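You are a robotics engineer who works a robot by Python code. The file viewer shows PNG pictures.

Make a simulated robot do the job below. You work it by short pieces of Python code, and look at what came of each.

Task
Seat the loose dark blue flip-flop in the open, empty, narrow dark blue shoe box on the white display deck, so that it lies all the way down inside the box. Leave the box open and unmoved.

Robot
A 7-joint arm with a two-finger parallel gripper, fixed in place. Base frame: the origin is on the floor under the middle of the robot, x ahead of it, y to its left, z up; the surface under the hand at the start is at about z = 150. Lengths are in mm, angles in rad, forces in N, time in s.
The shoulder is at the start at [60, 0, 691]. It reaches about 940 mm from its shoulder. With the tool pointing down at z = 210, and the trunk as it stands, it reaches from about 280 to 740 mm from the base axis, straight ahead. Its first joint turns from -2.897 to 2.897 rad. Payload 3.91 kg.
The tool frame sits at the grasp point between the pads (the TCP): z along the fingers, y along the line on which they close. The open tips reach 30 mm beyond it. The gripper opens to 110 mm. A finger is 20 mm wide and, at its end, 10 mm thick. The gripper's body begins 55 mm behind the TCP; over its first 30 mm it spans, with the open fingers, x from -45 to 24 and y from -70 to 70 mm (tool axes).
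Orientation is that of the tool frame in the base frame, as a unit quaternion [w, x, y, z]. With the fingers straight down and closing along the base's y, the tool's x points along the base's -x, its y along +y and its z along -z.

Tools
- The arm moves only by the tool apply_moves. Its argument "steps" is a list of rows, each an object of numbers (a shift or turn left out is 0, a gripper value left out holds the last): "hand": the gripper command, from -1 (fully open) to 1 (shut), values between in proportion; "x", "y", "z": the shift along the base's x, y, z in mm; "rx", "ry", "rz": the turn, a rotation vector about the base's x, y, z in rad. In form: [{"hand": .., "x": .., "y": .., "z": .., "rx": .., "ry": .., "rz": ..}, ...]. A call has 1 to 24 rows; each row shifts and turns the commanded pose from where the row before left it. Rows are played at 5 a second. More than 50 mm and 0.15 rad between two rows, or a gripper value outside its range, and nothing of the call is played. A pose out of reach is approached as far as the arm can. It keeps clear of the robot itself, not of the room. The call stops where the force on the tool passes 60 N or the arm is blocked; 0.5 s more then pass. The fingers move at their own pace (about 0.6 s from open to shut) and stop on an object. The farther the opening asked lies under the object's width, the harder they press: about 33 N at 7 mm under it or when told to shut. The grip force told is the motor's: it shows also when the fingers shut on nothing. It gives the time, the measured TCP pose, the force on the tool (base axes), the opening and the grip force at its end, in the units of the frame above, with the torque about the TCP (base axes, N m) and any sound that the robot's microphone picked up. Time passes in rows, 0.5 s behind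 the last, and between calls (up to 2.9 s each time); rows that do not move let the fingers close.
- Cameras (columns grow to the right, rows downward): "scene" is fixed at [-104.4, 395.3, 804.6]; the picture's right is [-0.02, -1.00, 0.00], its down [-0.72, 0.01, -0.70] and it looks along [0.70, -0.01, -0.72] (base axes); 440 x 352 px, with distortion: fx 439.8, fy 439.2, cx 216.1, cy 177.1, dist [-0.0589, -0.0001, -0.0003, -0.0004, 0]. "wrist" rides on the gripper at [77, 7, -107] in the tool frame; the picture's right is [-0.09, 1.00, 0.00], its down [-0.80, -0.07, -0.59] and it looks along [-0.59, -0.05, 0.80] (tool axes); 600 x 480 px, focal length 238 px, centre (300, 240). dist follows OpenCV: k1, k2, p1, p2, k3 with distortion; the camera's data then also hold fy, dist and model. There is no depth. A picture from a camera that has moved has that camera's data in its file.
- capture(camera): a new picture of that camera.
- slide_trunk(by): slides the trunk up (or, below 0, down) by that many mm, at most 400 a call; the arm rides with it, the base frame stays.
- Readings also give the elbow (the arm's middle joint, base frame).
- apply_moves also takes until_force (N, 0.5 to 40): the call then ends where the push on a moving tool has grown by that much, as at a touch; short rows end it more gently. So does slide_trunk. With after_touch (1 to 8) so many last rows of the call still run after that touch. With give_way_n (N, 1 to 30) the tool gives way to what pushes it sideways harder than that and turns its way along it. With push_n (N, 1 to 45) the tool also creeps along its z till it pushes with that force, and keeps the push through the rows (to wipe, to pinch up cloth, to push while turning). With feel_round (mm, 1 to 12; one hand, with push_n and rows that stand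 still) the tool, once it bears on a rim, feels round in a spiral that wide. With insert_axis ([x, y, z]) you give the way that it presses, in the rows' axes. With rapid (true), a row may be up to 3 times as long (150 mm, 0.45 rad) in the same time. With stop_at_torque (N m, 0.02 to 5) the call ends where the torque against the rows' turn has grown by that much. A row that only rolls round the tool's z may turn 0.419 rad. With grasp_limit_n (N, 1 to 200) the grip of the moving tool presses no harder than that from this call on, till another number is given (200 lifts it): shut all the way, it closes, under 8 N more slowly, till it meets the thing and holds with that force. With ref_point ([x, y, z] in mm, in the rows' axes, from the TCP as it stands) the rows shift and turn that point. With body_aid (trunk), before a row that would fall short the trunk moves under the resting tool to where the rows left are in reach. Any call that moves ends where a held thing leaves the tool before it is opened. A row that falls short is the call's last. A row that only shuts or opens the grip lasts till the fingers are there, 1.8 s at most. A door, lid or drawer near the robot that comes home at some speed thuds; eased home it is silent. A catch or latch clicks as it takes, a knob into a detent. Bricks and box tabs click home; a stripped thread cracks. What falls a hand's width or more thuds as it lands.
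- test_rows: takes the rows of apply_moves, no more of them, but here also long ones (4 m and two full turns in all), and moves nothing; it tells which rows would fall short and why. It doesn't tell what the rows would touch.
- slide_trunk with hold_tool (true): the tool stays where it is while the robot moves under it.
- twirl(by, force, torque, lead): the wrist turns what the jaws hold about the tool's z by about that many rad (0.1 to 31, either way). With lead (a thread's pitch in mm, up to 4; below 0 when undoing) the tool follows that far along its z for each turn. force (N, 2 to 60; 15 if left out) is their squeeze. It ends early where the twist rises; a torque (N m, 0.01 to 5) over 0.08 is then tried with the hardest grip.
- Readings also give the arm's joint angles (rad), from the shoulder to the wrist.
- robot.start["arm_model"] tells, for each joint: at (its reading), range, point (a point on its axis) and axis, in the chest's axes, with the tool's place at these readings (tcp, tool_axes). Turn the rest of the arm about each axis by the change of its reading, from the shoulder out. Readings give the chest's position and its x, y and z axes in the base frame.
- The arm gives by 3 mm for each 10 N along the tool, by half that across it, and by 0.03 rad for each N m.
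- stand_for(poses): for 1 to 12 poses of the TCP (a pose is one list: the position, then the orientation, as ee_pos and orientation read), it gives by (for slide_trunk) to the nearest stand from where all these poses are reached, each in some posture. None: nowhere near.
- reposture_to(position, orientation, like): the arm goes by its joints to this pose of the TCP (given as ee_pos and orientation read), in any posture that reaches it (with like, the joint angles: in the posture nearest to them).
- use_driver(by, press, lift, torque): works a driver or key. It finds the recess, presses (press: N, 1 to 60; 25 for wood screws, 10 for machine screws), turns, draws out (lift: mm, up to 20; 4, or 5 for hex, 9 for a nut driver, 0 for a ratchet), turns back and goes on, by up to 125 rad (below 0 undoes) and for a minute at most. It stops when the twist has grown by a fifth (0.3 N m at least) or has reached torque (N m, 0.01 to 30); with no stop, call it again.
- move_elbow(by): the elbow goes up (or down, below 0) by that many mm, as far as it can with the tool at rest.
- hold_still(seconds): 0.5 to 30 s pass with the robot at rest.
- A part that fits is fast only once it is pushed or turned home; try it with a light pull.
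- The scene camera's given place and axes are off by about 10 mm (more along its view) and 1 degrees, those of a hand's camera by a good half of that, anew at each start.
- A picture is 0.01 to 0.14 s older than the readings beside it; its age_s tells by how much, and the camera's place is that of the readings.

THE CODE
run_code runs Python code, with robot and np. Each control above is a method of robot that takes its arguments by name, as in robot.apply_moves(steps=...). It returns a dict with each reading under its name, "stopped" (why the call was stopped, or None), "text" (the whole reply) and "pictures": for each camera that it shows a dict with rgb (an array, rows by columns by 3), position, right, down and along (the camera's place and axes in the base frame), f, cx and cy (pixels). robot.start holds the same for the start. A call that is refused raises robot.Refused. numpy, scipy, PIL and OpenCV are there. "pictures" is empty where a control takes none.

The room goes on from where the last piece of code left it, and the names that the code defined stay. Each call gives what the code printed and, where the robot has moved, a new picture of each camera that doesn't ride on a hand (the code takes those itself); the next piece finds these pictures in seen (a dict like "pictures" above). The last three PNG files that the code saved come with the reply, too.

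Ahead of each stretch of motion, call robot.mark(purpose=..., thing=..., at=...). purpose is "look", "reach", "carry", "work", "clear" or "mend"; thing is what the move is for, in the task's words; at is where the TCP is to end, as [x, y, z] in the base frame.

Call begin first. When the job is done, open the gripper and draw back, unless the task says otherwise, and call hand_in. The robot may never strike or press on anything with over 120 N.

Request:
begin()

```text
The code runs in /workdir/runs/start0.
time_s: 0.0
ee_pos: [496.8, 214.3, 448.0]
orientation: [0.0, 0.0, 1.0, 0.001]
wrist_force: [0.6, -0.4, -0.2]
moment: [-0.01, -0.01, 0.01]
opening: 109.9
grip_force: 0.0
joint angles: [-0.469, 0.752, -0.017, 1.897, 0.026, 0.494, 0.433]
elbow: [315.1, 125.5, 942.9]
trunk travel left (down, up): [-136.0, 474.0]
chest position: [0.0, 0.3, 690.2]
chest axes: [[1.0, 0.0004, -0.0001], [-0.0004, 1.0, -0.0002], [0.0001, 0.0002, 1.0]]
at 0 s; pictures: scene
```

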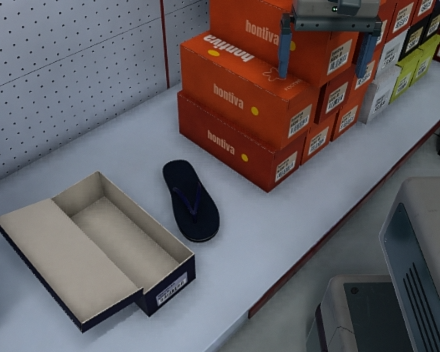

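```python
from PIL import Image
import cv2
print({k:v for k,v in robot.start.items() if k not in('pictures',)})
s=robot.capture(camera='scene'); w=robot.capture(camera='wrist')
S0=s['pictures']['scene']; W0=w['pictures']['wrist']
for p in (S0,W0): print({k:v for k,v in p.items() if k!='rgb'})
Image.fromarray(S0['rgb']).resize((1320,1056),Image.LANCZOS).save('s0.png')
Image.fromarray(W0['rgb']).resize((1200,960),Image.LANCZOS).save('w0.png')
```

```text
{'stopped': None, 'text': 'time_s: 0.0\nee_pos: [496.8, 214.3, 448.0]\norientation: [0.0, 0.0, 1.0, 0.001]\nwrist_force: [0.6, -0.4, -0.2]\nmoment: [-0.01, -0.01, 0.01]\nopening: 109.9\ngrip_force: 0.0\njoint angles: [-0.469, 0.752, -0.017, 1.897, 0.026, 0.494, 0.433]\nelbow: [315.1, 125.5, 942.9]\ntrunk travel left (down, up): [-136.0, 474.0]\nchest position: [0.0, 0.3, 690.2]\nchest axes: [[1.0, 0.0004, -0.0001], [-0.0004, 1.0, -0.0002], [0.0001, 0.0002, 1.0]]', 'time_s': 0.0, 'ee_pos': [496.8, 214.3, 448.0], 'orientation': [0.0, 0.0, 1.0, 0.001], 'wrist_force': [0.6, -0.4, -0.2], 'moment': [-0.01, -0.01, 0.01], 'opening': 109.9, 'grip_force': 0.0, 'joint angles': [-0.469, 0.752, -0.017, 1.897, 0.026, 0.494, 0.433], 'elbow': [315.1, 125.5, 942.9], 'trunk travel left (down, up)': [-136.0, 474.0], 'chest position': [0.0, 0.3, 690.2], 'chest axes': [[1.0, 0.0004, -0.0001], [-0.0004, 1.0, -0.0002], [0.0001, 0.0002, 1.0]], 'arm_model': {'at': [-0.46897, 0.75189, -0.01798, 1.89647, 0.02601, 0.49358, 0.43249], 'range': [[-2.86234, 2.86234], [-1.46608, 2.05949], [-2.56563, 2.56563], [0.03491, 2.56563], [-2.86234, 2.86234], [-2.00713, 2.00713], [-3.00197, 3.00197]], 'point': [[60.0, -0.1, -159.9], [60.0, -0.1, 0.1], [129.4, 35.1, 83.3], [316.4, 129.0, 251.8], [394.4, 166.1, 171.1], [496.7, 213.5, -38.5], [496.7, 213.5, -108.5]],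 'axis': [[0.0001, 0.0002, -1.0], [-0.4519, 0.892, 0.0001], [0.6092, 0.3086, 0.7305], [-0.4402, 0.8978, -0.0121], [0.4301, 0.1989, -0.8806], [-0.4196, 0.9077, 0.0002], [0.0001, 0.0002, -1.0]], 'slides': [False, False, False, False, False, False, False], 'tcp': [496.7, 213.5, -243.5], 'tool_axes': [[-1.0, -0.0004, -0.0001], [-0.0004, 1.0, 0.0002], [0.0001, 0.0002, -1.0]]}}
{'position': array([-104.4,  395.3,  804.6]), 'right': array([-0.0207, -0.9998,  0.    ]), 'down': array([-0.7173,  0.0149, -0.6966]), 'along': array([ 0.6965, -0.0145, -0.7174]), 'f': 439.8, 'cx': 216.1, 'cy': 177.1, 'fy': 439.2, 'dist': array([-0.0589, -0.0001, -0.0003, -0.0004,  0.    ]), 'model': 'radial', 'age_s': 0.101}
{'position': array([419.4, 220.2, 554.9]), 'right': array([ 0.0876,  0.9962, -0.0013]), 'down': array([ 0.8012, -0.0696,  0.5945]), 'along': array([ 0.5921, -0.0531, -0.8041]), 'f': 238.2, 'cx': 300.0, 'cy': 240.0, 'age_s': 0.025}
at 0 s; pictures: s0.png, w0.png
```

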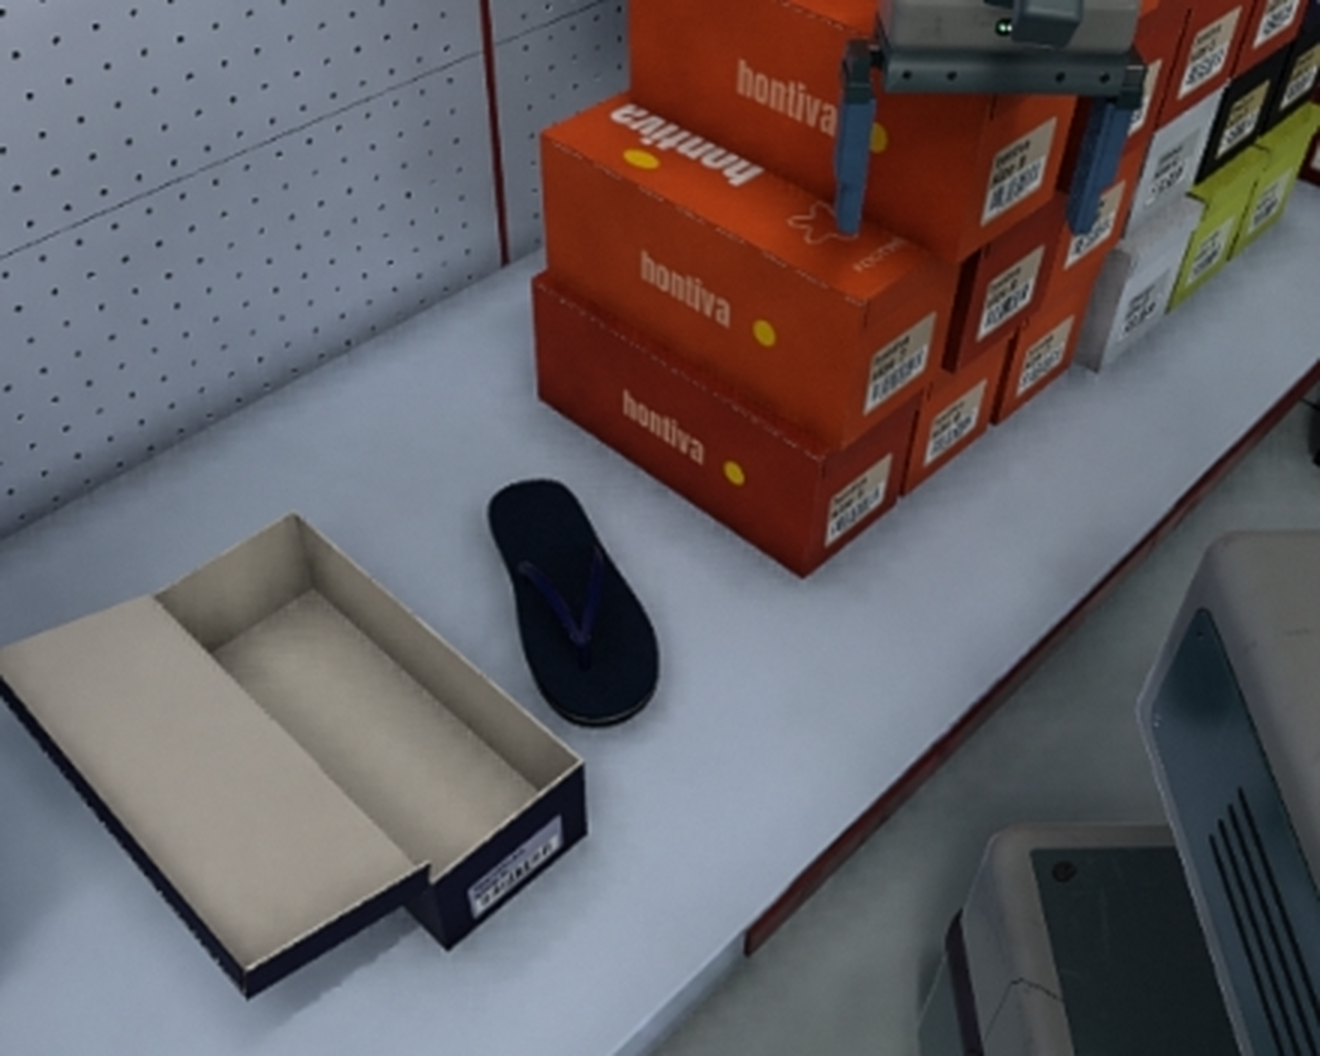

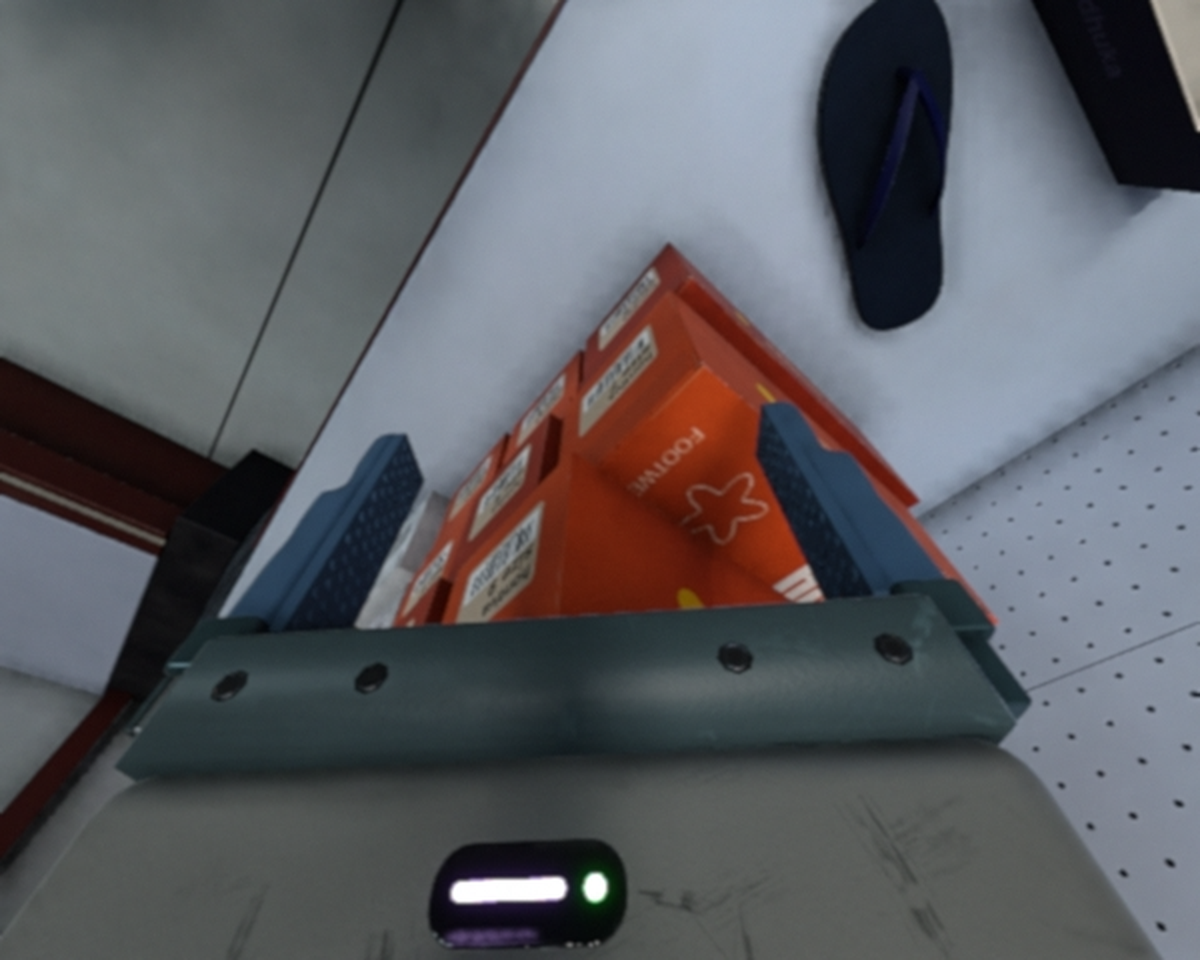

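```python
def ray(p,u,v):
    if 'dist' in p:
        K=np.array([[p['f'],0,p['cx']],[0,p.get('fy',p['f']),p['cy']],[0,0,1]])
        x,y=cv2.undistortPoints(np.array([[[u,v]]],float),K,np.array(p['dist']))[0,0]
    else: x=(u-p['cx'])/p['f']; y=(v-p['cy'])/p['f']
    d=np.array(p['along'])+x*np.array(p['right'])+y*np.array(p['down'])
    return np.array(p['position'],float),d/np.linalg.norm(d)
def onz(p,u,v,z):
    o,d=ray(p,u,v); return o+d*(z-o[2])/d[2]
def tri(*obs):
    A=np.zeros((3,3));b=np.zeros(3);R=[]
    for p,u,v in obs:
        o,d=ray(p,u,v);M=np.eye(3)-np.outer(d,d);A+=M;b+=M@o;R.append((o,M))
    X=np.linalg.solve(A,b); return X.round(1),[round(float(np.linalg.norm(M@(X-o))),1) for o,M in R]
def proj(p,X):
    X=np.atleast_2d(X).astype(float)-p['position']
    c=np.stack([X@p['right'],X@p['down'],X@p['along']],1)
    K=np.array([[p['f'],0,p['cx']],[0,p.get('fy',p['f']),p['cy']],[0,0,1]])
    return cv2.projectPoints(c,np.zeros(3),np.zeros(3),K,np.array(p.get('dist',np.zeros(5)),float))[0][:,0]
def crop(p,box,sc,name,gamma=1.0):
    im=(255*(p['rgb']/255.)**gamma).astype(np.uint8)
    Image.fromarray(im).crop(box).resize(((box[2]-box[0])*sc,(box[3]-box[1])*sc),Image.BICUBIC).save(name)
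s3=lambda u,v:(S0,(u+.5)/3-.5,(v+.5)/3-.5)
w2=lambda u,v:(W0,(u+.5)/2-.5,(v+.5)/2-.5)
print('orange corner bottom',tri(s3(803,577),w2(668,243)))
print('orange upper top corner',tri(s3(864,305),w2(704,366)))
print('orange back bottom',tri(s3(539,398),w2(918,503)))
print('strap apex',tri(s3(581,640),w2(916,75)))
print('strap R',tri(s3(599,548),w2(862,245)))
print('strap L',tri(s3(520,568),w2(936,212)))
print('heel',tri(s3(530,480),w2(893,329)))
for n,uv in dict(frontR=(587,832),frontL=(449,950)).items(): print(n,onz(*s3(*uv),150))
crop(S0,(140,145,240,255),10,'a.png',0.5)
crop(W0,(380,0,520,180),6,'b.png',0.5)
crop(S0,(0,160,210,345),6,'c.png',0.8)
```

```text
orange corner bottom (array([500.2, 272.2, 132.6]), [5.3, 5.3])
orange upper top corner (array([507.7, 259. , 356.7]), [1.3, 1.3])
orange back bottom (array([695.5, 474.4, 185.3]), [40.6, 40.6])
strap apex (array([412.9, 421.4, 171.7]), [6.5, 6.5])
strap R (array([509.6, 414.7, 155.3]), [2.5, 2.5])
strap L (array([492.9, 466.6, 153.1]), [3.9, 3.9])
heel (array([583.5, 463.6, 146.8]), [4.9, 4.9])
frontR [294.29192183 422.37189019 150.        ]
frontL [223.29996706 494.98232208 150.        ]
at 0 s; pictures: a.png, b.png, c.png
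```

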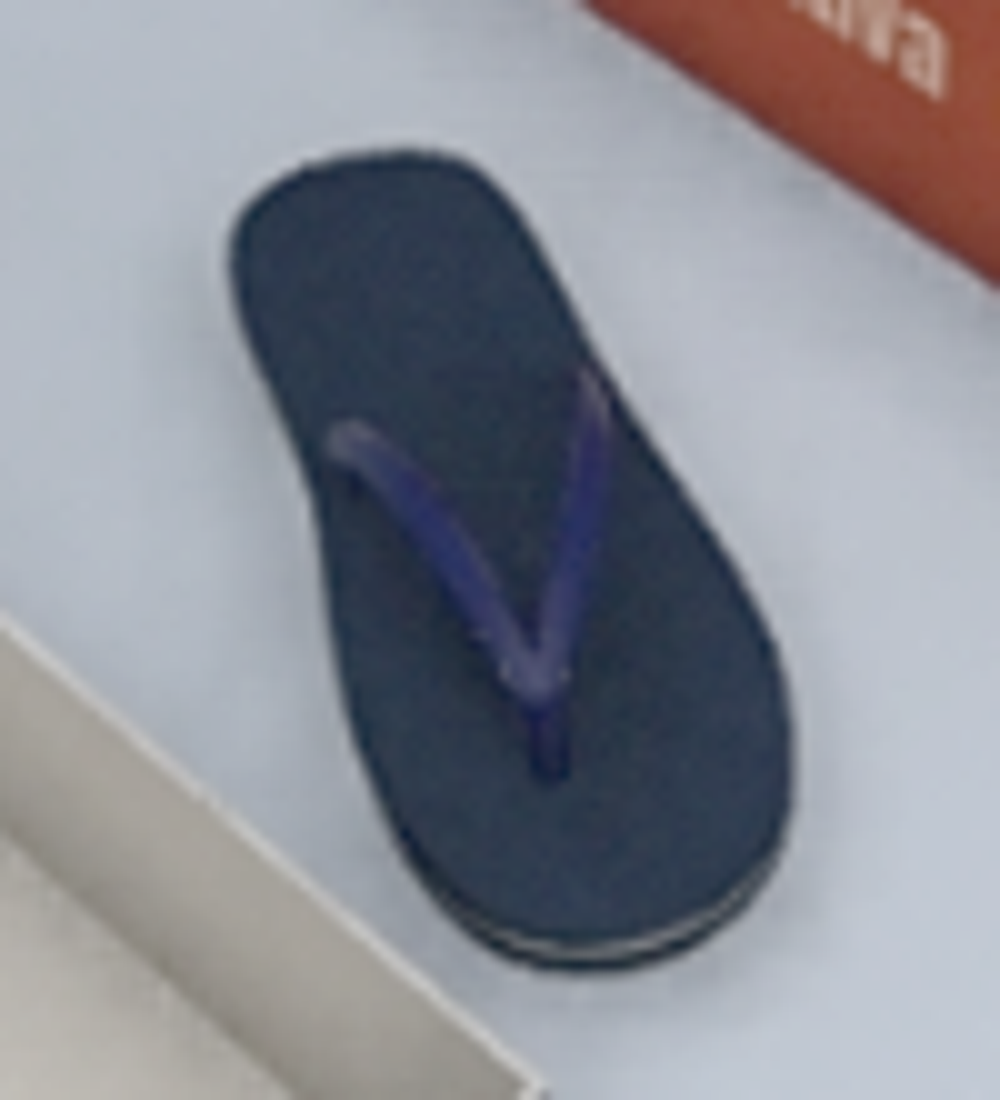

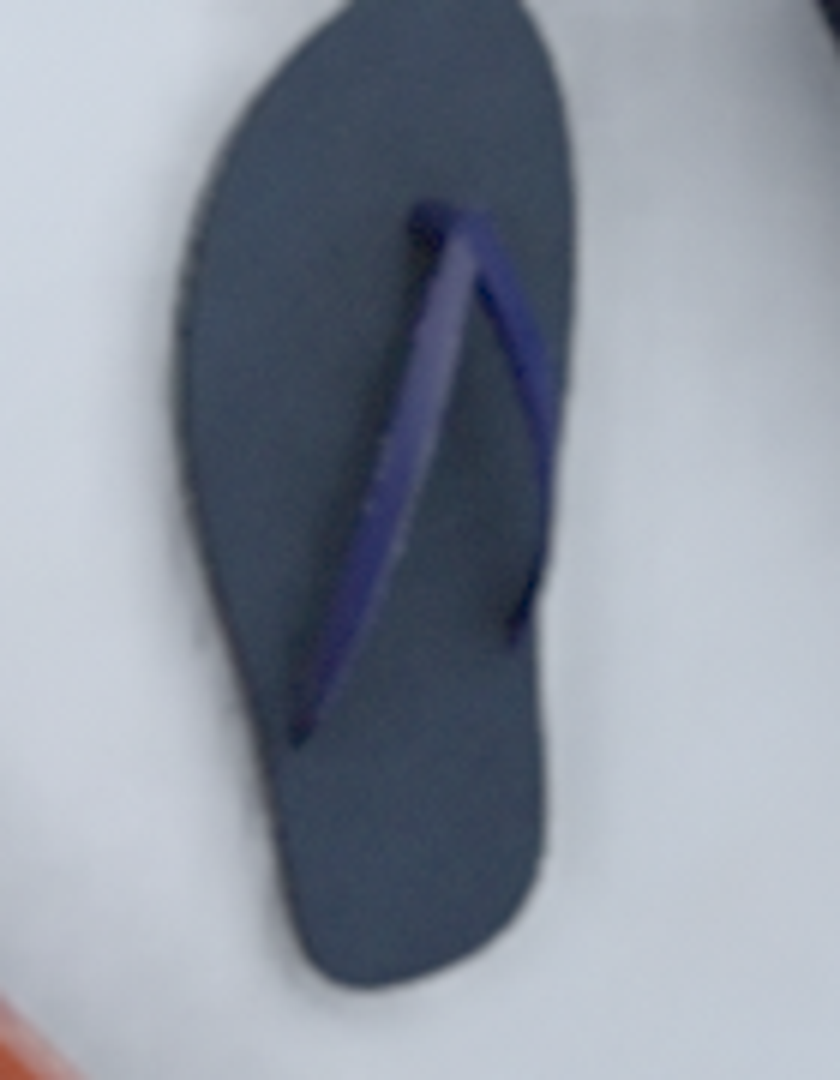

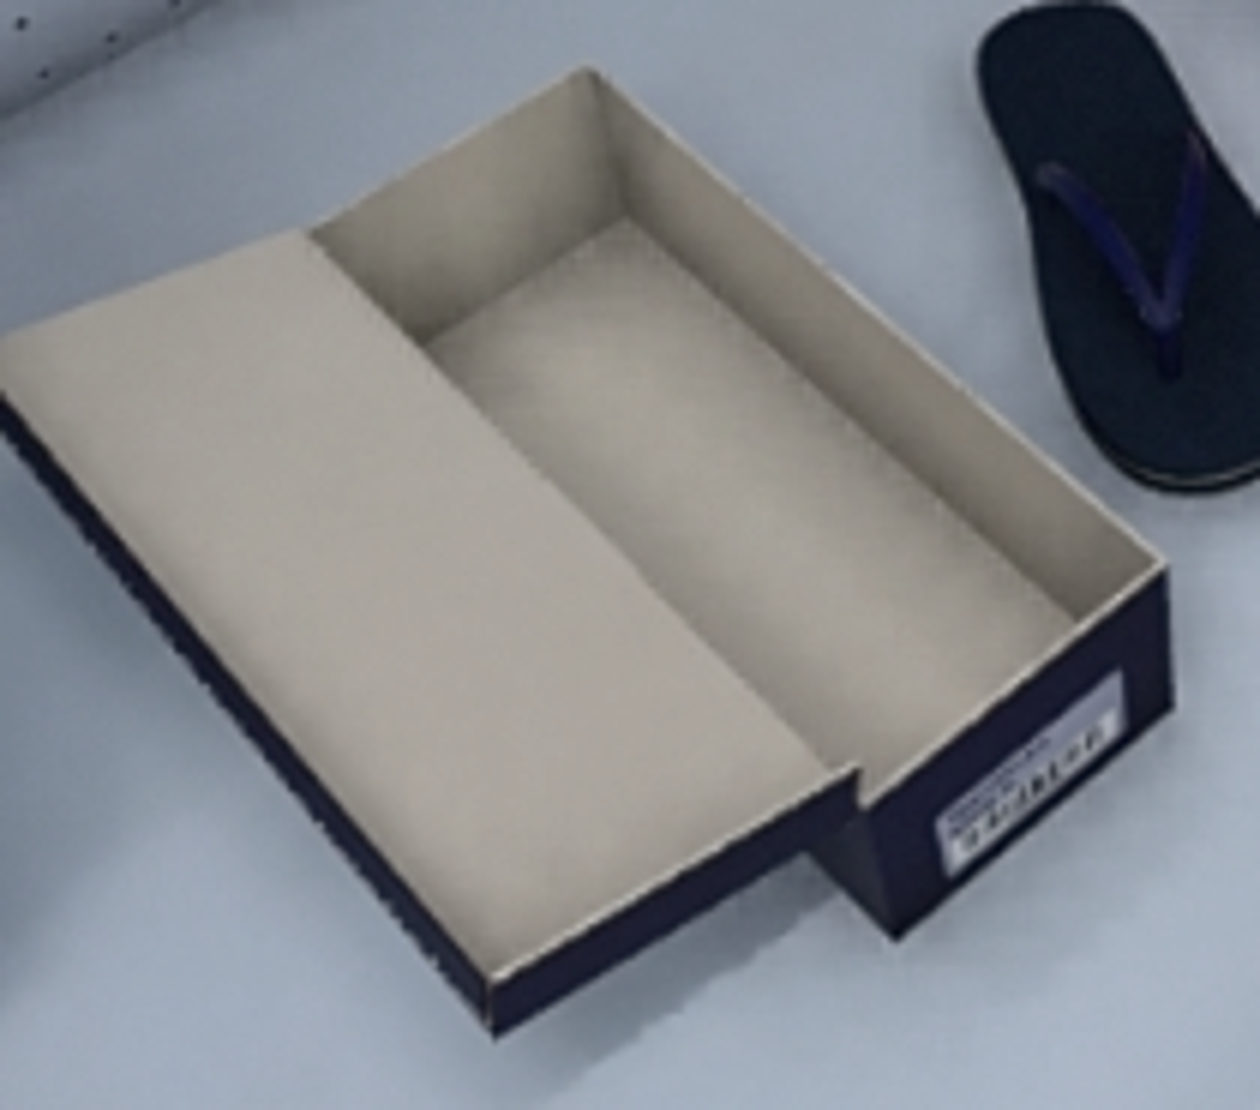

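```python
np.set_printoptions(precision=1,suppress=True)
print(proj(S0,[[496.8,214.3+60,418],[496.8,214.3-60,418]])*3+1, 'seen (848,233),(1080,233)')
print(proj(W0,[[486.8,214.3+55,418],[486.8,214.3-55,418],[506.8,214.3+55,418],[506.8,214.3-55,418]])*2+.5, 'seen (762,405),(407,435),(757,458),(424,483)')
c6=lambda u,v:(S0,(u+.5)/6-.5,160+(v+.5)/6-.5)
a10=lambda u,v:(S0,140+(u+.5)/10-.5,145+(v+.5)/10-.5)
b6=lambda u,v:(W0,380+(u+.5)/6-.5,(v+.5)/6-.5)
for z in (130,140,150):
    FR=onz(*c6(1174,708),z);FL=onz(*c6(897,942),z);BR=onz(*c6(627,217),z+2)
    def height(P,obs):
        o,d=ray(*obs); t=(P[:2]-o[:2])@d[:2]/(d[:2]@d[:2]); return o+t*d
    print(z,'FR',FR,'FL',FL,'BR',BR,'w',np.linalg.norm(FR-FL),'l',np.linalg.norm(BR-FR))
    t1=height(FR,c6(1166,561));t2=height(BR,c6(589,67));print(' tops',t1,t2)
    h=(t1[2]+t2[2])/2
    T=[onz(*c6(*uv),h) for uv in [(1166,561),(866,808),(308,232),(589,67)]]
    print(np.array(T),[np.linalg.norm(T[i]-T[(i+1)%4]).round(1) for i in range(4)])
    print(' sole',[onz(*a10(*uv),z+14) for uv in [(350,152),(620,940),(790,740),(350,740),(310,490),(580,340)]])
print('post base',tri(a10(550,772),b6(422,215)))
print('apex',tri(a10(540,690),b6(465,225)))
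print('box BR bottom',tri(c6(627,217),w2(1118,183)))
```

```text
[[ 853.5  224.5]
 [1076.   223.5]] seen (848,233),(1080,233)
[[778.3 380.9]
 [430.8 408.5]
 [770.3 436.3]
 [448.  459.9]] seen (762,405),(407,435),(757,458),(424,483)
130 FR [305.3 423.3 130. ] FL [232.9 498.4 130. ] BR [499.9 612.9 132. ] w 104.31257087263596 l 271.6661816983614
 tops [305.3 422.9 205.5] [500.2 612.  204.4]
[[305.7 422.9 204.9]
 [232.1 497.8 204.9]
 [430.  686.5 204.9]
 [499.7 611.8 204.9]] [np.float64(105.0), np.float64(273.5), np.float64(102.1), np.float64(270.8)]
 sole [array([591.6, 471.3, 144. ]), array([379.3, 412.1, 144. ]), array([425.9, 379.6, 144. ]), array([427.6, 464. , 144. ]), array([492.4, 475. , 144. ]), array([533.5, 420.7, 144. ])]
140 FR [299.2 422.9 140. ] FL [227.9 496.9 140. ] BR [490.9 609.7 142. ] w 102.76628313364039 l 267.6135612528588
 tops [299.3 422.5 214.4] [491.2 608.8 213.3]
[[299.6 422.5 213.8]
 [227.1 496.2 213.8]
 [422.  682.2 213.8]
 [490.7 608.6 213.8]] [np.float64(103.4), np.float64(269.4), np.float64(100.6), np.float64(266.7)]
 sole [array([581. , 470.2, 154. ]), array([371.9, 411.8, 154. ]), array([417.8, 379.8, 154. ]), array([419.5, 463. , 154. ]), array([483.4, 473.8, 154. ]), array([523.9, 420.4, 154. ])]
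150 FR [293.2 422.5 150. ] FL [222.9 495.3 150. ] BR [481.9 606.4 152. ] w 101.21999539464493 l 263.5609447649351
 tops [293.2 422.1 223.2] [482.2 605.6 222.3]
[[293.5 422.1 222.7]
 [222.1 494.7 222.7]
 [414.1 677.9 222.7]
 [481.7 605.4 222.7]] [np.float64(101.9), np.float64(265.4), np.float64(99.1), np.float64(262.7)]
 sole [array([570.5, 469. , 164. ]), array([364.6, 411.6, 164. ]), array([409.8, 380. , 164. ]), array([411.4, 461.9, 164. ]), array([474.4, 472.6, 164. ]), array([514.2, 420. , 164. ])]
post base (array([409.2, 420.4, 151. ]), [5.7, 5.7])
apex (array([412.6, 421.1, 170.5]), [6.4, 6.4])
box BR bottom (array([488.8, 606.6, 138. ]), [5.4, 5.4])
at 0 s; pictures: none, as the robot has not moved
```

```python
from scipy.spatial.transform import Rotation as Rot
def Rof(r):
    q=r['orientation']; return Rot.from_quat([q[1],q[2],q[3],q[0]])
def Ryaw(deg): return Rot.from_euler('z',deg,degrees=True)*Rot.from_quat([0,1,0,0])
def quat(R):
    q=R.as_quat(); return [q[3],q[0],q[1],q[2]]
def hand(op): return 1-2*op/110.
def rows_from(P,rv=None,hands=None):
    P=np.array(P,float);D=np.diff(P,axis=0);L=np.linalg.norm(D,axis=1);fr=L/L.sum();rows=[]
    for i,d in enumerate(D):
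        r=dict(x=float(d[0]),y=float(d[1]),z=float(d[2]))
        if rv is not None:
            v=np.array(rv)*fr[i]; r.update(rx=float(v[0]),ry=float(v[1]),rz=float(v[2]))
        if hands is not None: r['hand']=float(hands)
        rows.append(r)
    return rows
def bez(C,n):
    C=np.array(C,float);out=[]
    for s in np.linspace(0,1,n+1):
        t=0.5*s+0.5*(3*s*s-2*s**3);Q=C.copy()
        while len(Q)>1: Q=Q[:-1]*(1-t)+Q[1:]*t
        out.append(Q[0])
    return np.array(out)
print(robot.stand_for(poses=[[440,428,180]+quat(Ryaw(14)),[335,530,180]+quat(Ryaw(44)),[335,530,300]+quat(Ryaw(44))]))
views=[(w,W0,S0)]
def snap(name):
    r=robot.capture(camera='wrist');p=r['pictures']['wrist'];sc=robot.capture(camera='scene')['pictures']['scene']
    views.append((r,p,sc));crop(p,(0,0,600,480),2,name+'.png',0.7);return r,p,sc
P=bez([[496.8,214.3,448],[455,340,448],[435,427,440],[435,427,330]],10)
rows=rows_from(P,[0,0,np.radians(14)],hand(70))
print(P);t=robot.test_rows(steps=rows);print(t['text'])
```

```text
{'stopped': None, 'text': 'by: -100.0', 'by': -100.0, 'pictures': {}}
[[496.8 214.3 448. ]
 [489.  237.9 447.9]
 [479.2 268.8 447.1]
 [468.8 303.  444.8]
 [458.8 337.1 439.6]
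 [450.2 367.8 430.2]
 [443.6 392.7 415.8]
 [439.  410.5 396.4]
 [436.4 421.1 373.4]
 [435.2 425.9 349.9]
 [435.  427.  330. ]]
every row is in reach
at 0 s; pictures: scene
```

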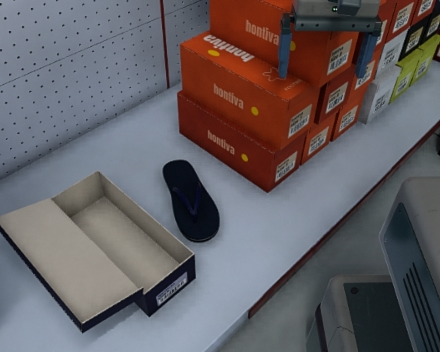

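```python
for pose in ([440,428,180]+quat(Ryaw(14)),[335,530,180]+quat(Ryaw(44)),[335,530,300]+quat(Ryaw(44)),[360,552,170]+quat(Ryaw(44))):
    print(pose[:3],robot.stand_for(poses=[pose])['text'])
long=[dict(x=-62,y=213,z=-118,rz=np.radians(14)),dict(z=-160),dict(z=130),dict(x=-85,y=115,rz=np.radians(30)),dict(z=-130)]
print(robot.test_rows(steps=long)['text'])
```

```text
[440, 428, 180] by: -100.0
[335, 530, 180] by: -100.0
[335, 530, 300] by: -100.0
[360, 552, 170] by: -100.0
every row is in reach
at 0 s; pictures: scene
```

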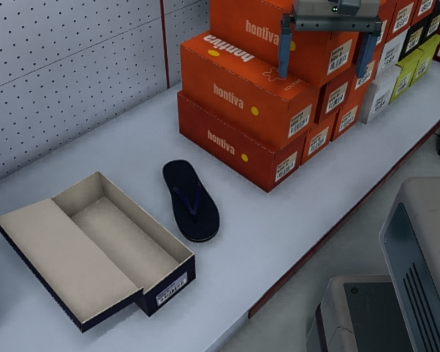

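```python
robot.mark(purpose='reach',thing='dark blue flip-flop',at=[435,427,330])
r=robot.apply_moves(steps=rows);print(r['text'])
r1,W1,S1=snap('w1')
crop(S1,(0,0,440,352),3,'s1.png',0.8)
```

```text
time_s: 2.5
ee_pos: [435.9, 427.4, 328.4]
orientation: [-0.001, -0.121, 0.993, 0.002]
wrist_force: [0.0, 0.1, -0.3]
moment: [-0.03, 0.04, -0.05]
opening: 70.2
grip_force: 0.0
joint angles: [-0.845, 1.134, 0.007, 1.482, -0.007, 0.524, 0.611]
elbow: [297.9, 269.0, 816.0]
joints allow a turn about the tool's z of: [3.142, -4.363]
trunk travel left (down, up): [-136.0, 474.0]
chest position: [0.0, 0.4, 690.2]
chest axes: [[1.0, -0.0001, 0.0], [0.0001, 1.0, -0.0002], [0.0, 0.0002, 1.0]]
at 2 s; pictures: scene, w1.png, s1.png
```

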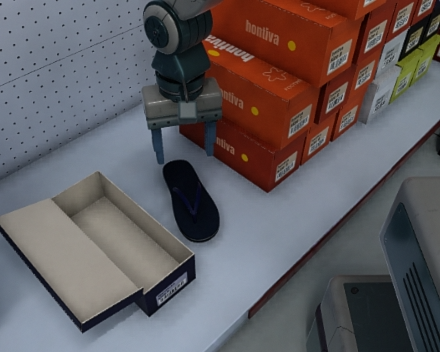

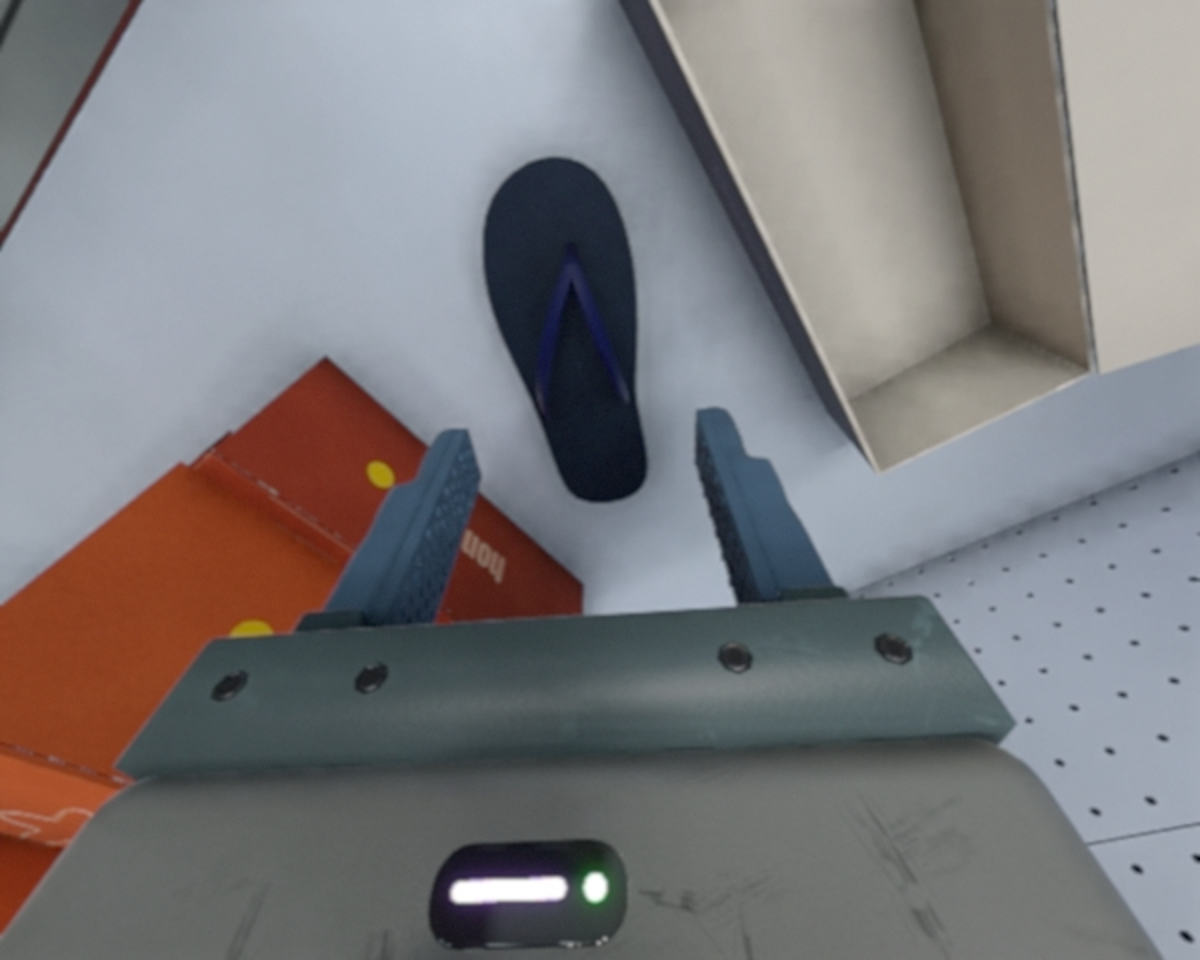

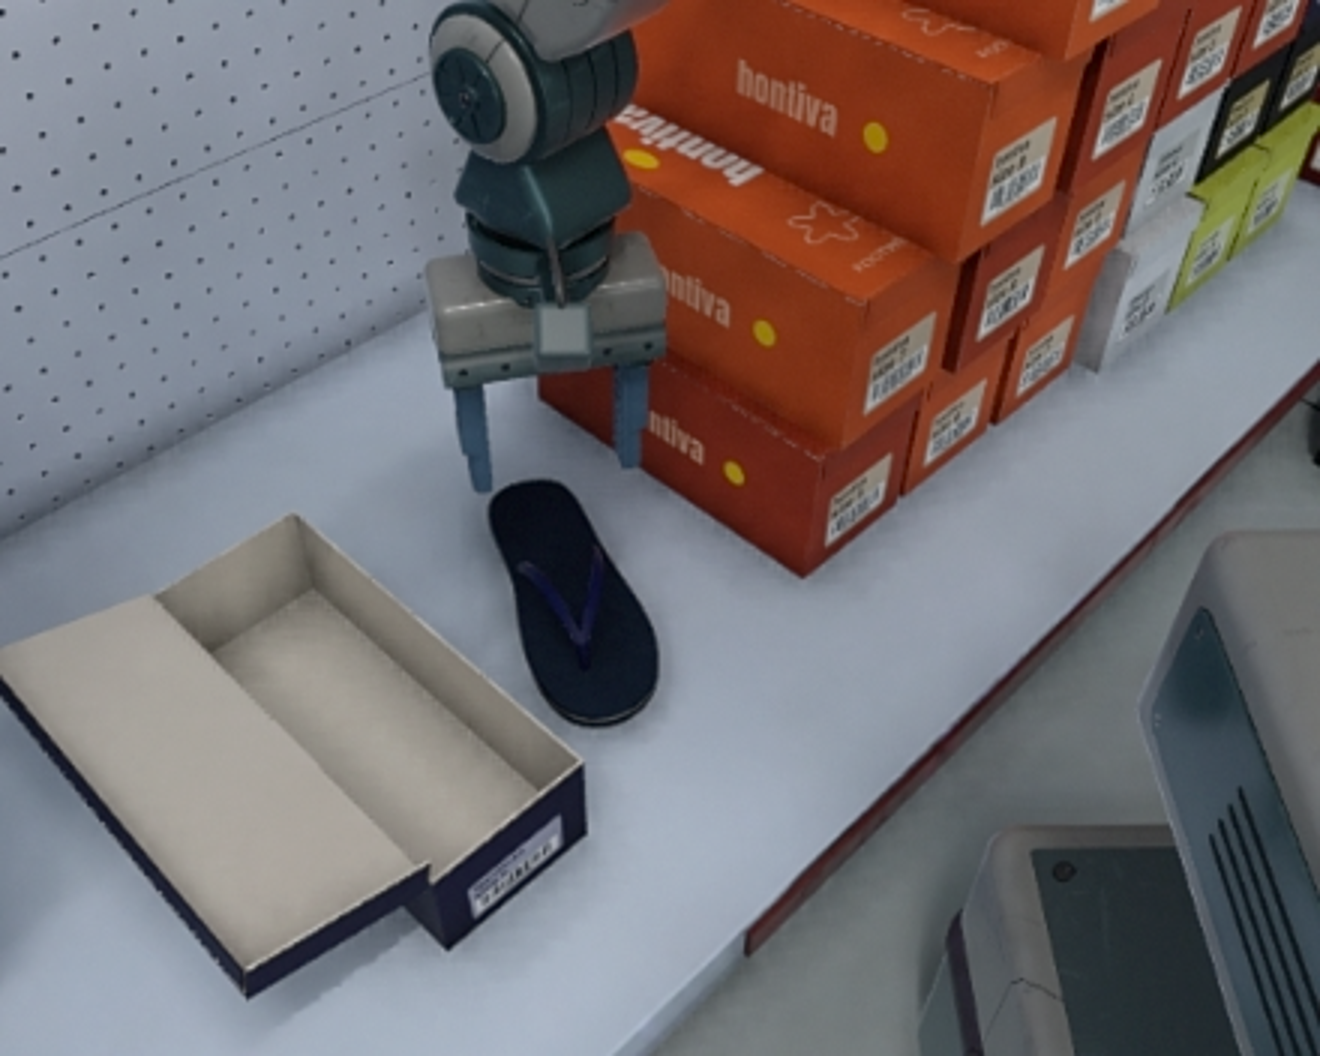

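```python
crop(W1,(220,70,345,260),6,'a.png',0.45)
def tiles(lst,name,half=12,sc=10,gamma=0.6,cols=5):
    from PIL import ImageDraw
    n=len(lst);Wd=2*half*sc;out=Image.new('RGB',(cols*(Wd+4),((n-1)//cols+1)*(Wd+4)))
    for i,(lab,(p,u,v)) in enumerate(lst):
        im=(255*(p['rgb']/255.)**gamma).astype(np.uint8)
        M=np.array([[1/sc,0,u-half],[0,1/sc,v-half]])
        t=cv2.warpAffine(im,M,(Wd,Wd),flags=cv2.INTER_CUBIC|cv2.WARP_INVERSE_MAP)
        t=Image.fromarray(t);d=ImageDraw.Draw(t);c=half*sc
        d.ellipse([c-2,c-2,c+2,c+2],fill=(0,255,0));d.text((3,3),lab,fill=(255,255,0))
        out.paste(t,((i%cols)*(Wd+4),(i//cols)*(Wd+4)))
    out.save(name)
x2=lambda p,u,v:(p,(u+.5)/2-.5,(v+.5)/2-.5)
x3=lambda p,u,v:(p,(u+.5)/3-.5,(v+.5)/3-.5)
pts={'oc':[s3(803,577),w2(668,243),x2(W1,326,356)],
'ob':[s3(539,398),x2(W1,583,585)],
'ydot':[s3(734,473),w2(742,319),x2(W1,380,474)],
'o2':[s3(843,449),w2(677,293),x2(W1,181,463)],
'BRt':[c6(589,67),x2(W1,879,471)],
'BLt':[c6(308,232),x2(W1,1090,372)],
'post':[a10(550,772),b6(422,215),x2(W1,571,248)],
'apex':[a10(540,690),b6(465,225),x2(W1,571,268)]}
tiles([(k,o) for k,v in pts.items() for o in v],'b.png')
fing=[('w0R',w2(762,405)),('w0L',w2(407,435)),('w0Rb',w2(757,458)),('w0Lb',w2(424,483)),('w1R',x2(W1,697,410)),('w1L',x2(W1,467,430)),('w1Rb',x2(W1,696,460)),('w1Lb',x2(W1,481,478)),
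('s0+',s3(848,233)),('s0-',s3(1080,233)),('s1+',x3(S1,483,491)),('s1-',x3(S1,631,467))]
tiles(fing,'c.png')
```

```text
at 2 s; pictures: a.png, b.png, c.png
```

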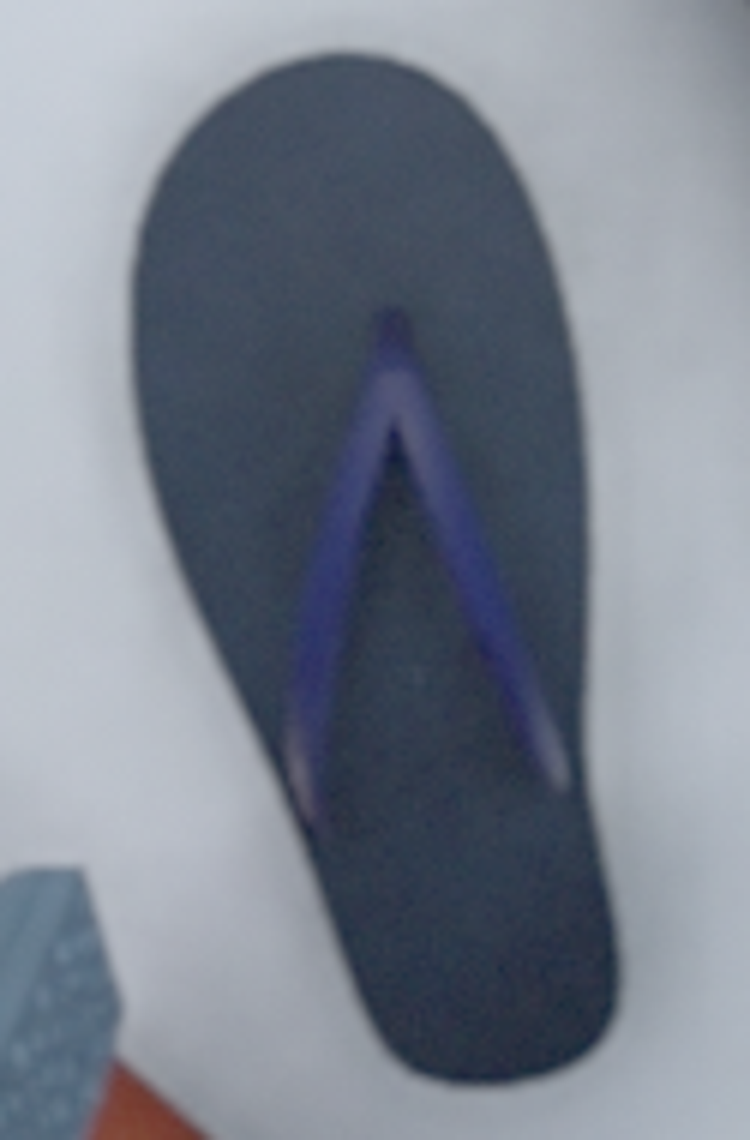

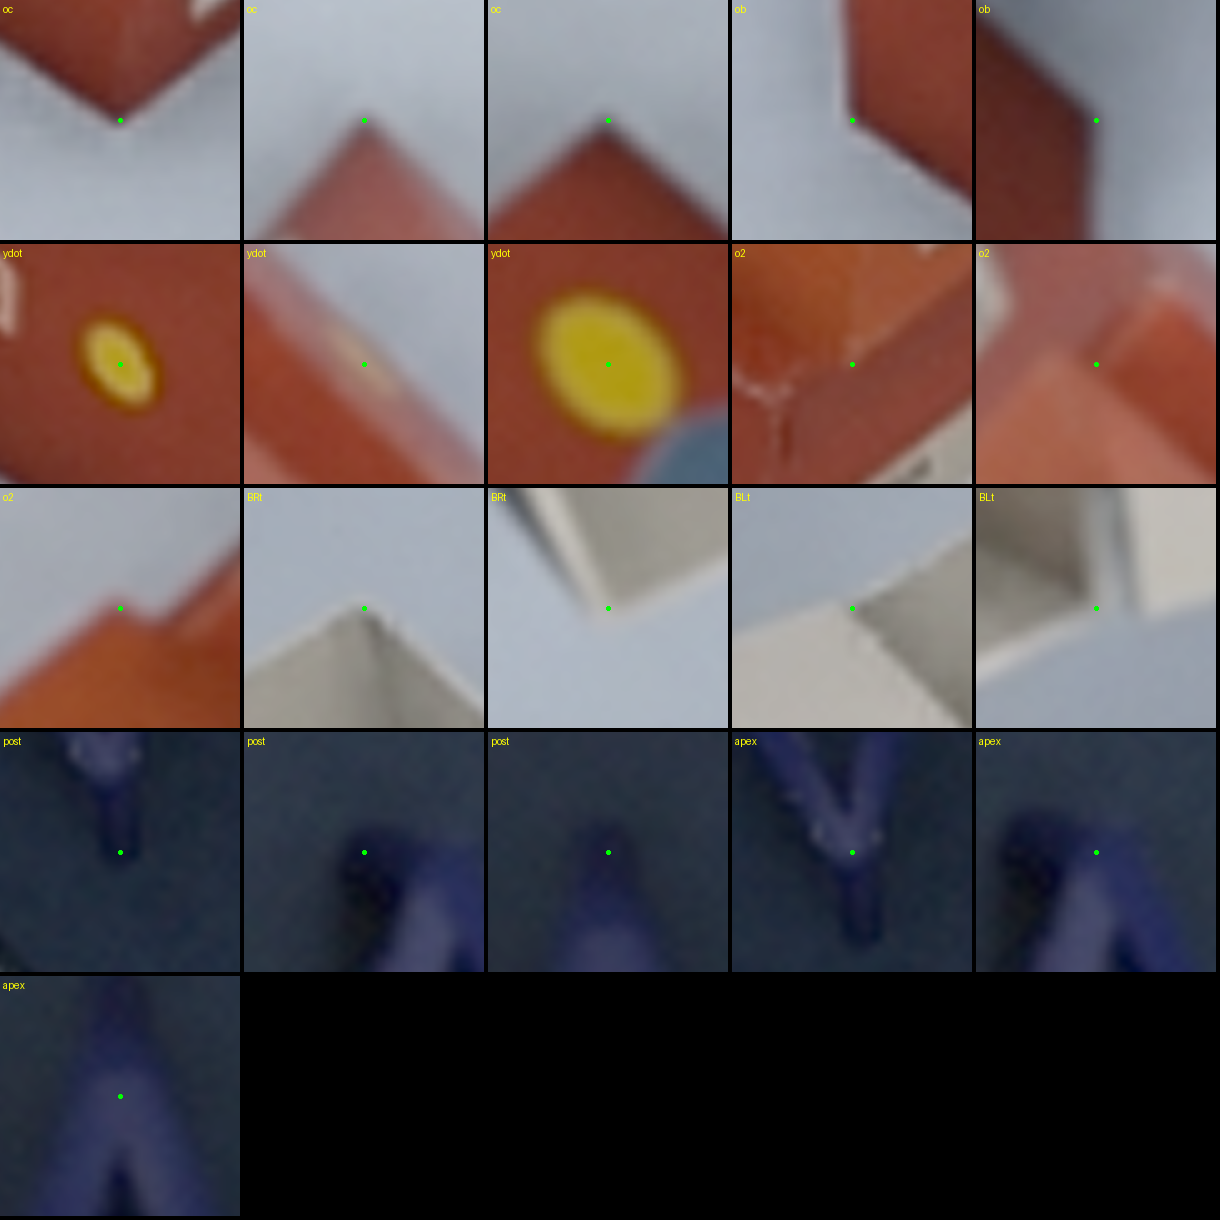

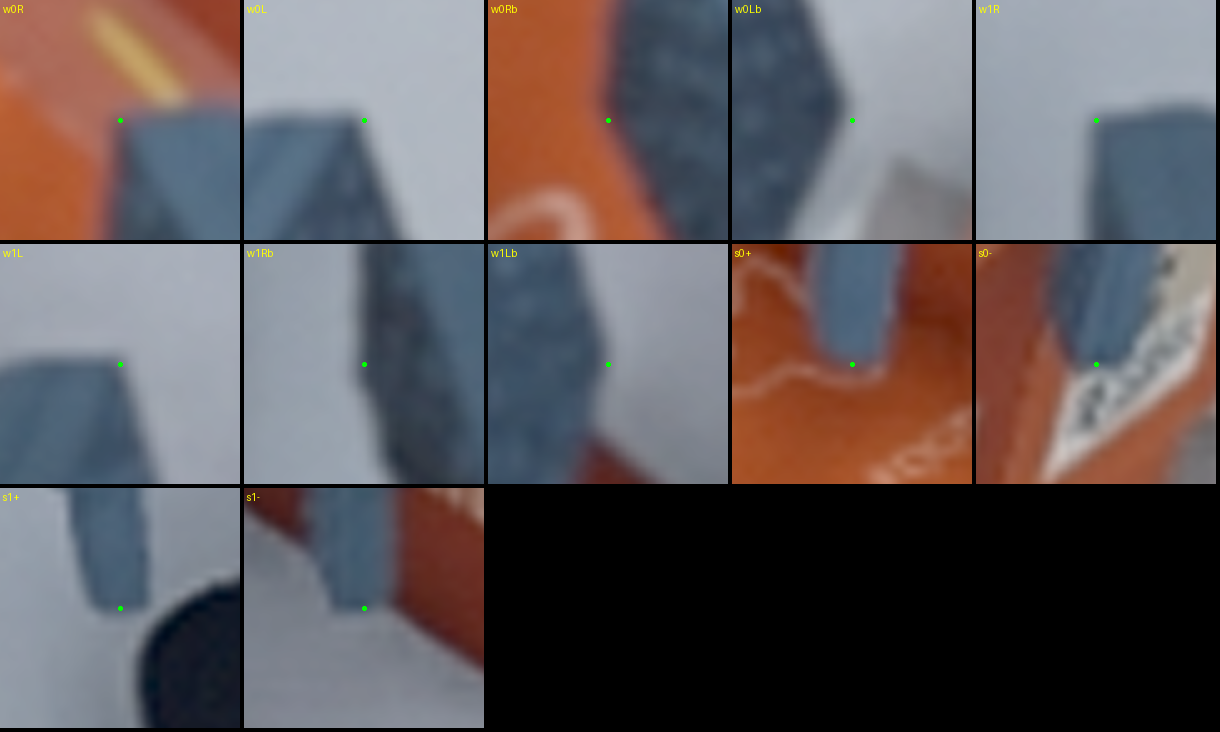

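```python
from scipy.optimize import least_squares
def off(o,du,dv): return (o[0],o[1]+du,o[2]+dv)
pts['o2']=[s3(843,449),off(w2(677,293),-2.8,-1.8),off(x2(W1,181,463),-.3,-1)]
pts['BRt']=[off(c6(589,67),-.2,-.6),off(x2(W1,879,471),-.2,1.5)]
pts['BRb']=[c6(627,217),w2(1118,183)]
pts['otop']=[s3(864,305),w2(704,366)]
pts['sR']=[a10(588,378),b6(298,742),(W1,220+320/6,70+835/6)]
wt={'BLt':.4,'BRb':.3,'sR':.4,'apex':.5,'post':.7,'o2':.7}
for r_,p_,s_ in views: p_['R']=Rof(r_);p_['tcp']=np.array(r_['ee_pos']);p_['op']=r_['opening']
def T(p,v): return p['tcp']+p['R'].apply(v)
known=[]
for (lab,o) in fing:
    Wp=W0 if '0' in lab else W1;h=Wp['op']/2
    if lab[0]=='w':
        if lab in('w0Rb','w0Lb'): o=off(o,0,-1)
        X=T(Wp,[-10 if 'b' in lab else 10,h if 'R' in lab else -h,30])
    else: X=T(Wp,[10,(h+5) if '+' in lab else -(h+5),30])
    known.append((X,o))
def corr(p,x):
    q=dict(p)
    if 'dist' in p: dR=Rot.from_rotvec(x[3:6]);dp=x[0:3]
    else: dR=Rot.from_rotvec(p['R'].apply(x[9:12]));dp=p['R'].apply(x[6:9])
    q['position']=p['position']+dp
    for k in('right','down','along'): q[k]=dR.apply(p[k])
    return q
def BA():
    names=list(pts)
    def res(x):
        R=[x[0:3]/10,x[3:6]/.017,x[6:9]/6,x[9:12]/.01]
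        for i,n in enumerate(names):
            X=x[12+3*i:15+3*i]
            for p,u,v in pts[n]: R.append((proj(corr(p,x),X)[0]-[u,v])/.6*wt.get(n,1))
        for X,(p,u,v) in known: R.append((proj(corr(p,x),X)[0]-[u,v])/.8)
        i=names.index('oc');j=names.index('ob');R.append([(x[14+3*i]-x[14+3*j])/.5])
        return np.concatenate(R)
    x0=np.concatenate([np.zeros(12)]+[tri(*pts[n])[0] for n in names])
    so=least_squares(res,x0,x_scale='jac');x=so.x
    sd=np.sqrt(np.diag(np.linalg.inv(so.jac.T@so.jac)))
    print('scene',x[:3],np.degrees(x[3:6]),'wrist',x[6:9],np.degrees(x[9:12]),'rms',np.sqrt(np.mean(so.fun**2)))
    print(so.fun)
    out={}
    for i,n in enumerate(names): out[n]=x[12+3*i:15+3*i];print(n,out[n],sd[12+3*i:15+3*i])
    return x[:12],out
cal,PX=BA()
```

```text
Traceback (most recent call last):
  File "code8", line 10, in <module>
    for r_,p_,s_ in views: p_['R']=Rof(r_);p_['tcp']=np.array(r_['ee_pos']);p_['op']=r_['opening']
                                   ~~~^^^^
  File "code4", line 4, in Rof
    q=r['orientation']; return Rot.from_quat([q[1],q[2],q[3],q[0]])
      ~^^^^^^^^^^^^^^^
KeyError: 'orientation'
at 2 s; pictures: none, as the robot has not moved
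```

```python
def tag(p_,r_): p_['R']=Rof(r_);p_['tcp']=np.array(r_['ee_pos']);p_['op']=r_['opening']
tag(W0,robot.start);tag(W1,r)
for p in (W0,W1): print(p['R'].inv().apply(p['position']-p['tcp']),[ (p['R'].inv().apply(p[k])*1000) for k in('right','along')])
def T(p,v): return p['tcp']+p['R'].apply(v)
known=[]
for (lab,o) in fing:
    Wp=W0 if '0' in lab else W1;h=Wp['op']/2
    if lab[0]=='w':
        if lab in('w0Rb','w0Lb'): o=off(o,0,-1)
        X=T(Wp,[-10 if 'b' in lab else 10,h if 'R' in lab else -h,30])
    else: X=T(Wp,[10,(h+5) if '+' in lab else -(h+5),30])
    known.append((X,o))
def corr(p,x):
    q=dict(p)
    if 'dist' in p: dR=Rot.from_rotvec(x[3:6]);dp=x[0:3]
    else: dR=Rot.from_rotvec(p['R'].apply(x[9:12]));dp=p['R'].apply(x[6:9])
    q['position']=p['position']+dp
    for k in('right','down','along'): q[k]=dR.apply(p[k])
    return q
def BA():
    names=list(pts)
    def res(x):
        R=[x[0:3]/10,x[3:6]/.017,x[6:9]/6,x[9:12]/.01]
        for i,n in enumerate(names):
            X=x[12+3*i:15+3*i]
            for p,u,v in pts[n]: R.append((proj(corr(p,x),X)[0]-[u,v])/.6*wt.get(n,1))
        for X,(p,u,v) in known: R.append((proj(corr(p,x),X)[0]-[u,v])/.8)
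        i=names.index('oc');j=names.index('ob');R.append([(x[14+3*i]-x[14+3*j])/.5])
        return np.concatenate(R)
    x0=np.concatenate([np.zeros(12)]+[tri(*pts[n])[0] for n in names])
    so=least_squares(res,x0,x_scale='jac');x=so.x
    sd=np.sqrt(np.diag(np.linalg.inv(so.jac.T@so.jac)))
    print('scene',x[:3],np.degrees(x[3:6]),'wrist',x[6:9],np.degrees(x[9:12]),'rms',np.sqrt(np.mean(so.fun**2)))
    print(so.fun)
    out={}
    for i,n in enumerate(names): out[n]=x[12+3*i:15+3*i];print(n,out[n],sd[12+3*i:15+3*i])
    return x[:12],out
cal,PX=BA()
```

```text
[  77.4    6.1 -106.9] [array([-87.6, 996.2,   3.3]), array([-592.1,  -54.7,  804. ])]
[  77.3    7.2 -107.9] [array([-87.5, 996.2,  -0.2]), array([-592.7,  -51.7,  803.7])]
scene [12.3 -9.  -8.5] [-0.6  0.3  0.7] wrist [3.6 5.4 8.9] [-0.3 -0.2  0.2] rms 0.8550413633148719
[ 1.2 -0.9 -0.8 -0.6  0.3  0.7  0.6  0.9  1.5 -0.5 -0.3  0.3 -0.   0.7
  0.2 -0.1 -0.2  0.5  0.2 -0.5  0.2 -0.3  0.2 -0.  -0.4 -0.7  0.3  0.6
 -1.4  0.6 -0.6 -0.  -0.2  0.3 -0.1 -0.1 -0.  -0.1  0.   0.   0.   0.
  0.   0.4  0.4  0.3 -0.3 -0.   0.2  0.2  0.9  1.3 -0.4 -1.1  0.1  0.1
  0.   0.1 -1.2 -0.8 -0.6 -0.4 -0.4 -0.4  0.   0.3 -0.2 -0.5  2.4 -0.5
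  0.6 -1.1  1.   2.1  2.2  2.  -2.3 -1.4 -0.6 -2.1 -2.6  1.2  0.3  0.1
  0.7 -0.9 -0.2  0.4  1.7  0.3  0.3  0.4  0. ]
oc [492.  272.2 144.7] [1.8 1.3 1.7]
ob [676.7 456.3 144.7] [3.7 1.9 1.8]
ydot [536.4 318.6 198.9] [1.6 1.1 1.4]
o2 [495.6 260.4 256.7] [1.2 1.  1.2]
BRt [481.8 595.1 217.5] [2.  2.3 2.9]
BLt [411.1 664.  218.7] [1.9 3.8 3.7]
post [405.9 414.6 159.3] [1.4 0.9 2.6]
apex [410.  415.6 178. ] [1.4 1.1 2.9]
BRb [482.5 595.4 144.3] [3.1 4.6 5.6]
otop [496.2 260.3 365.4] [1.1 0.6 1.8]
sR [505.1 410.8 161.5] [2.6 1.7 4. ]
at 2 s; pictures: none, as the robot has not moved
```

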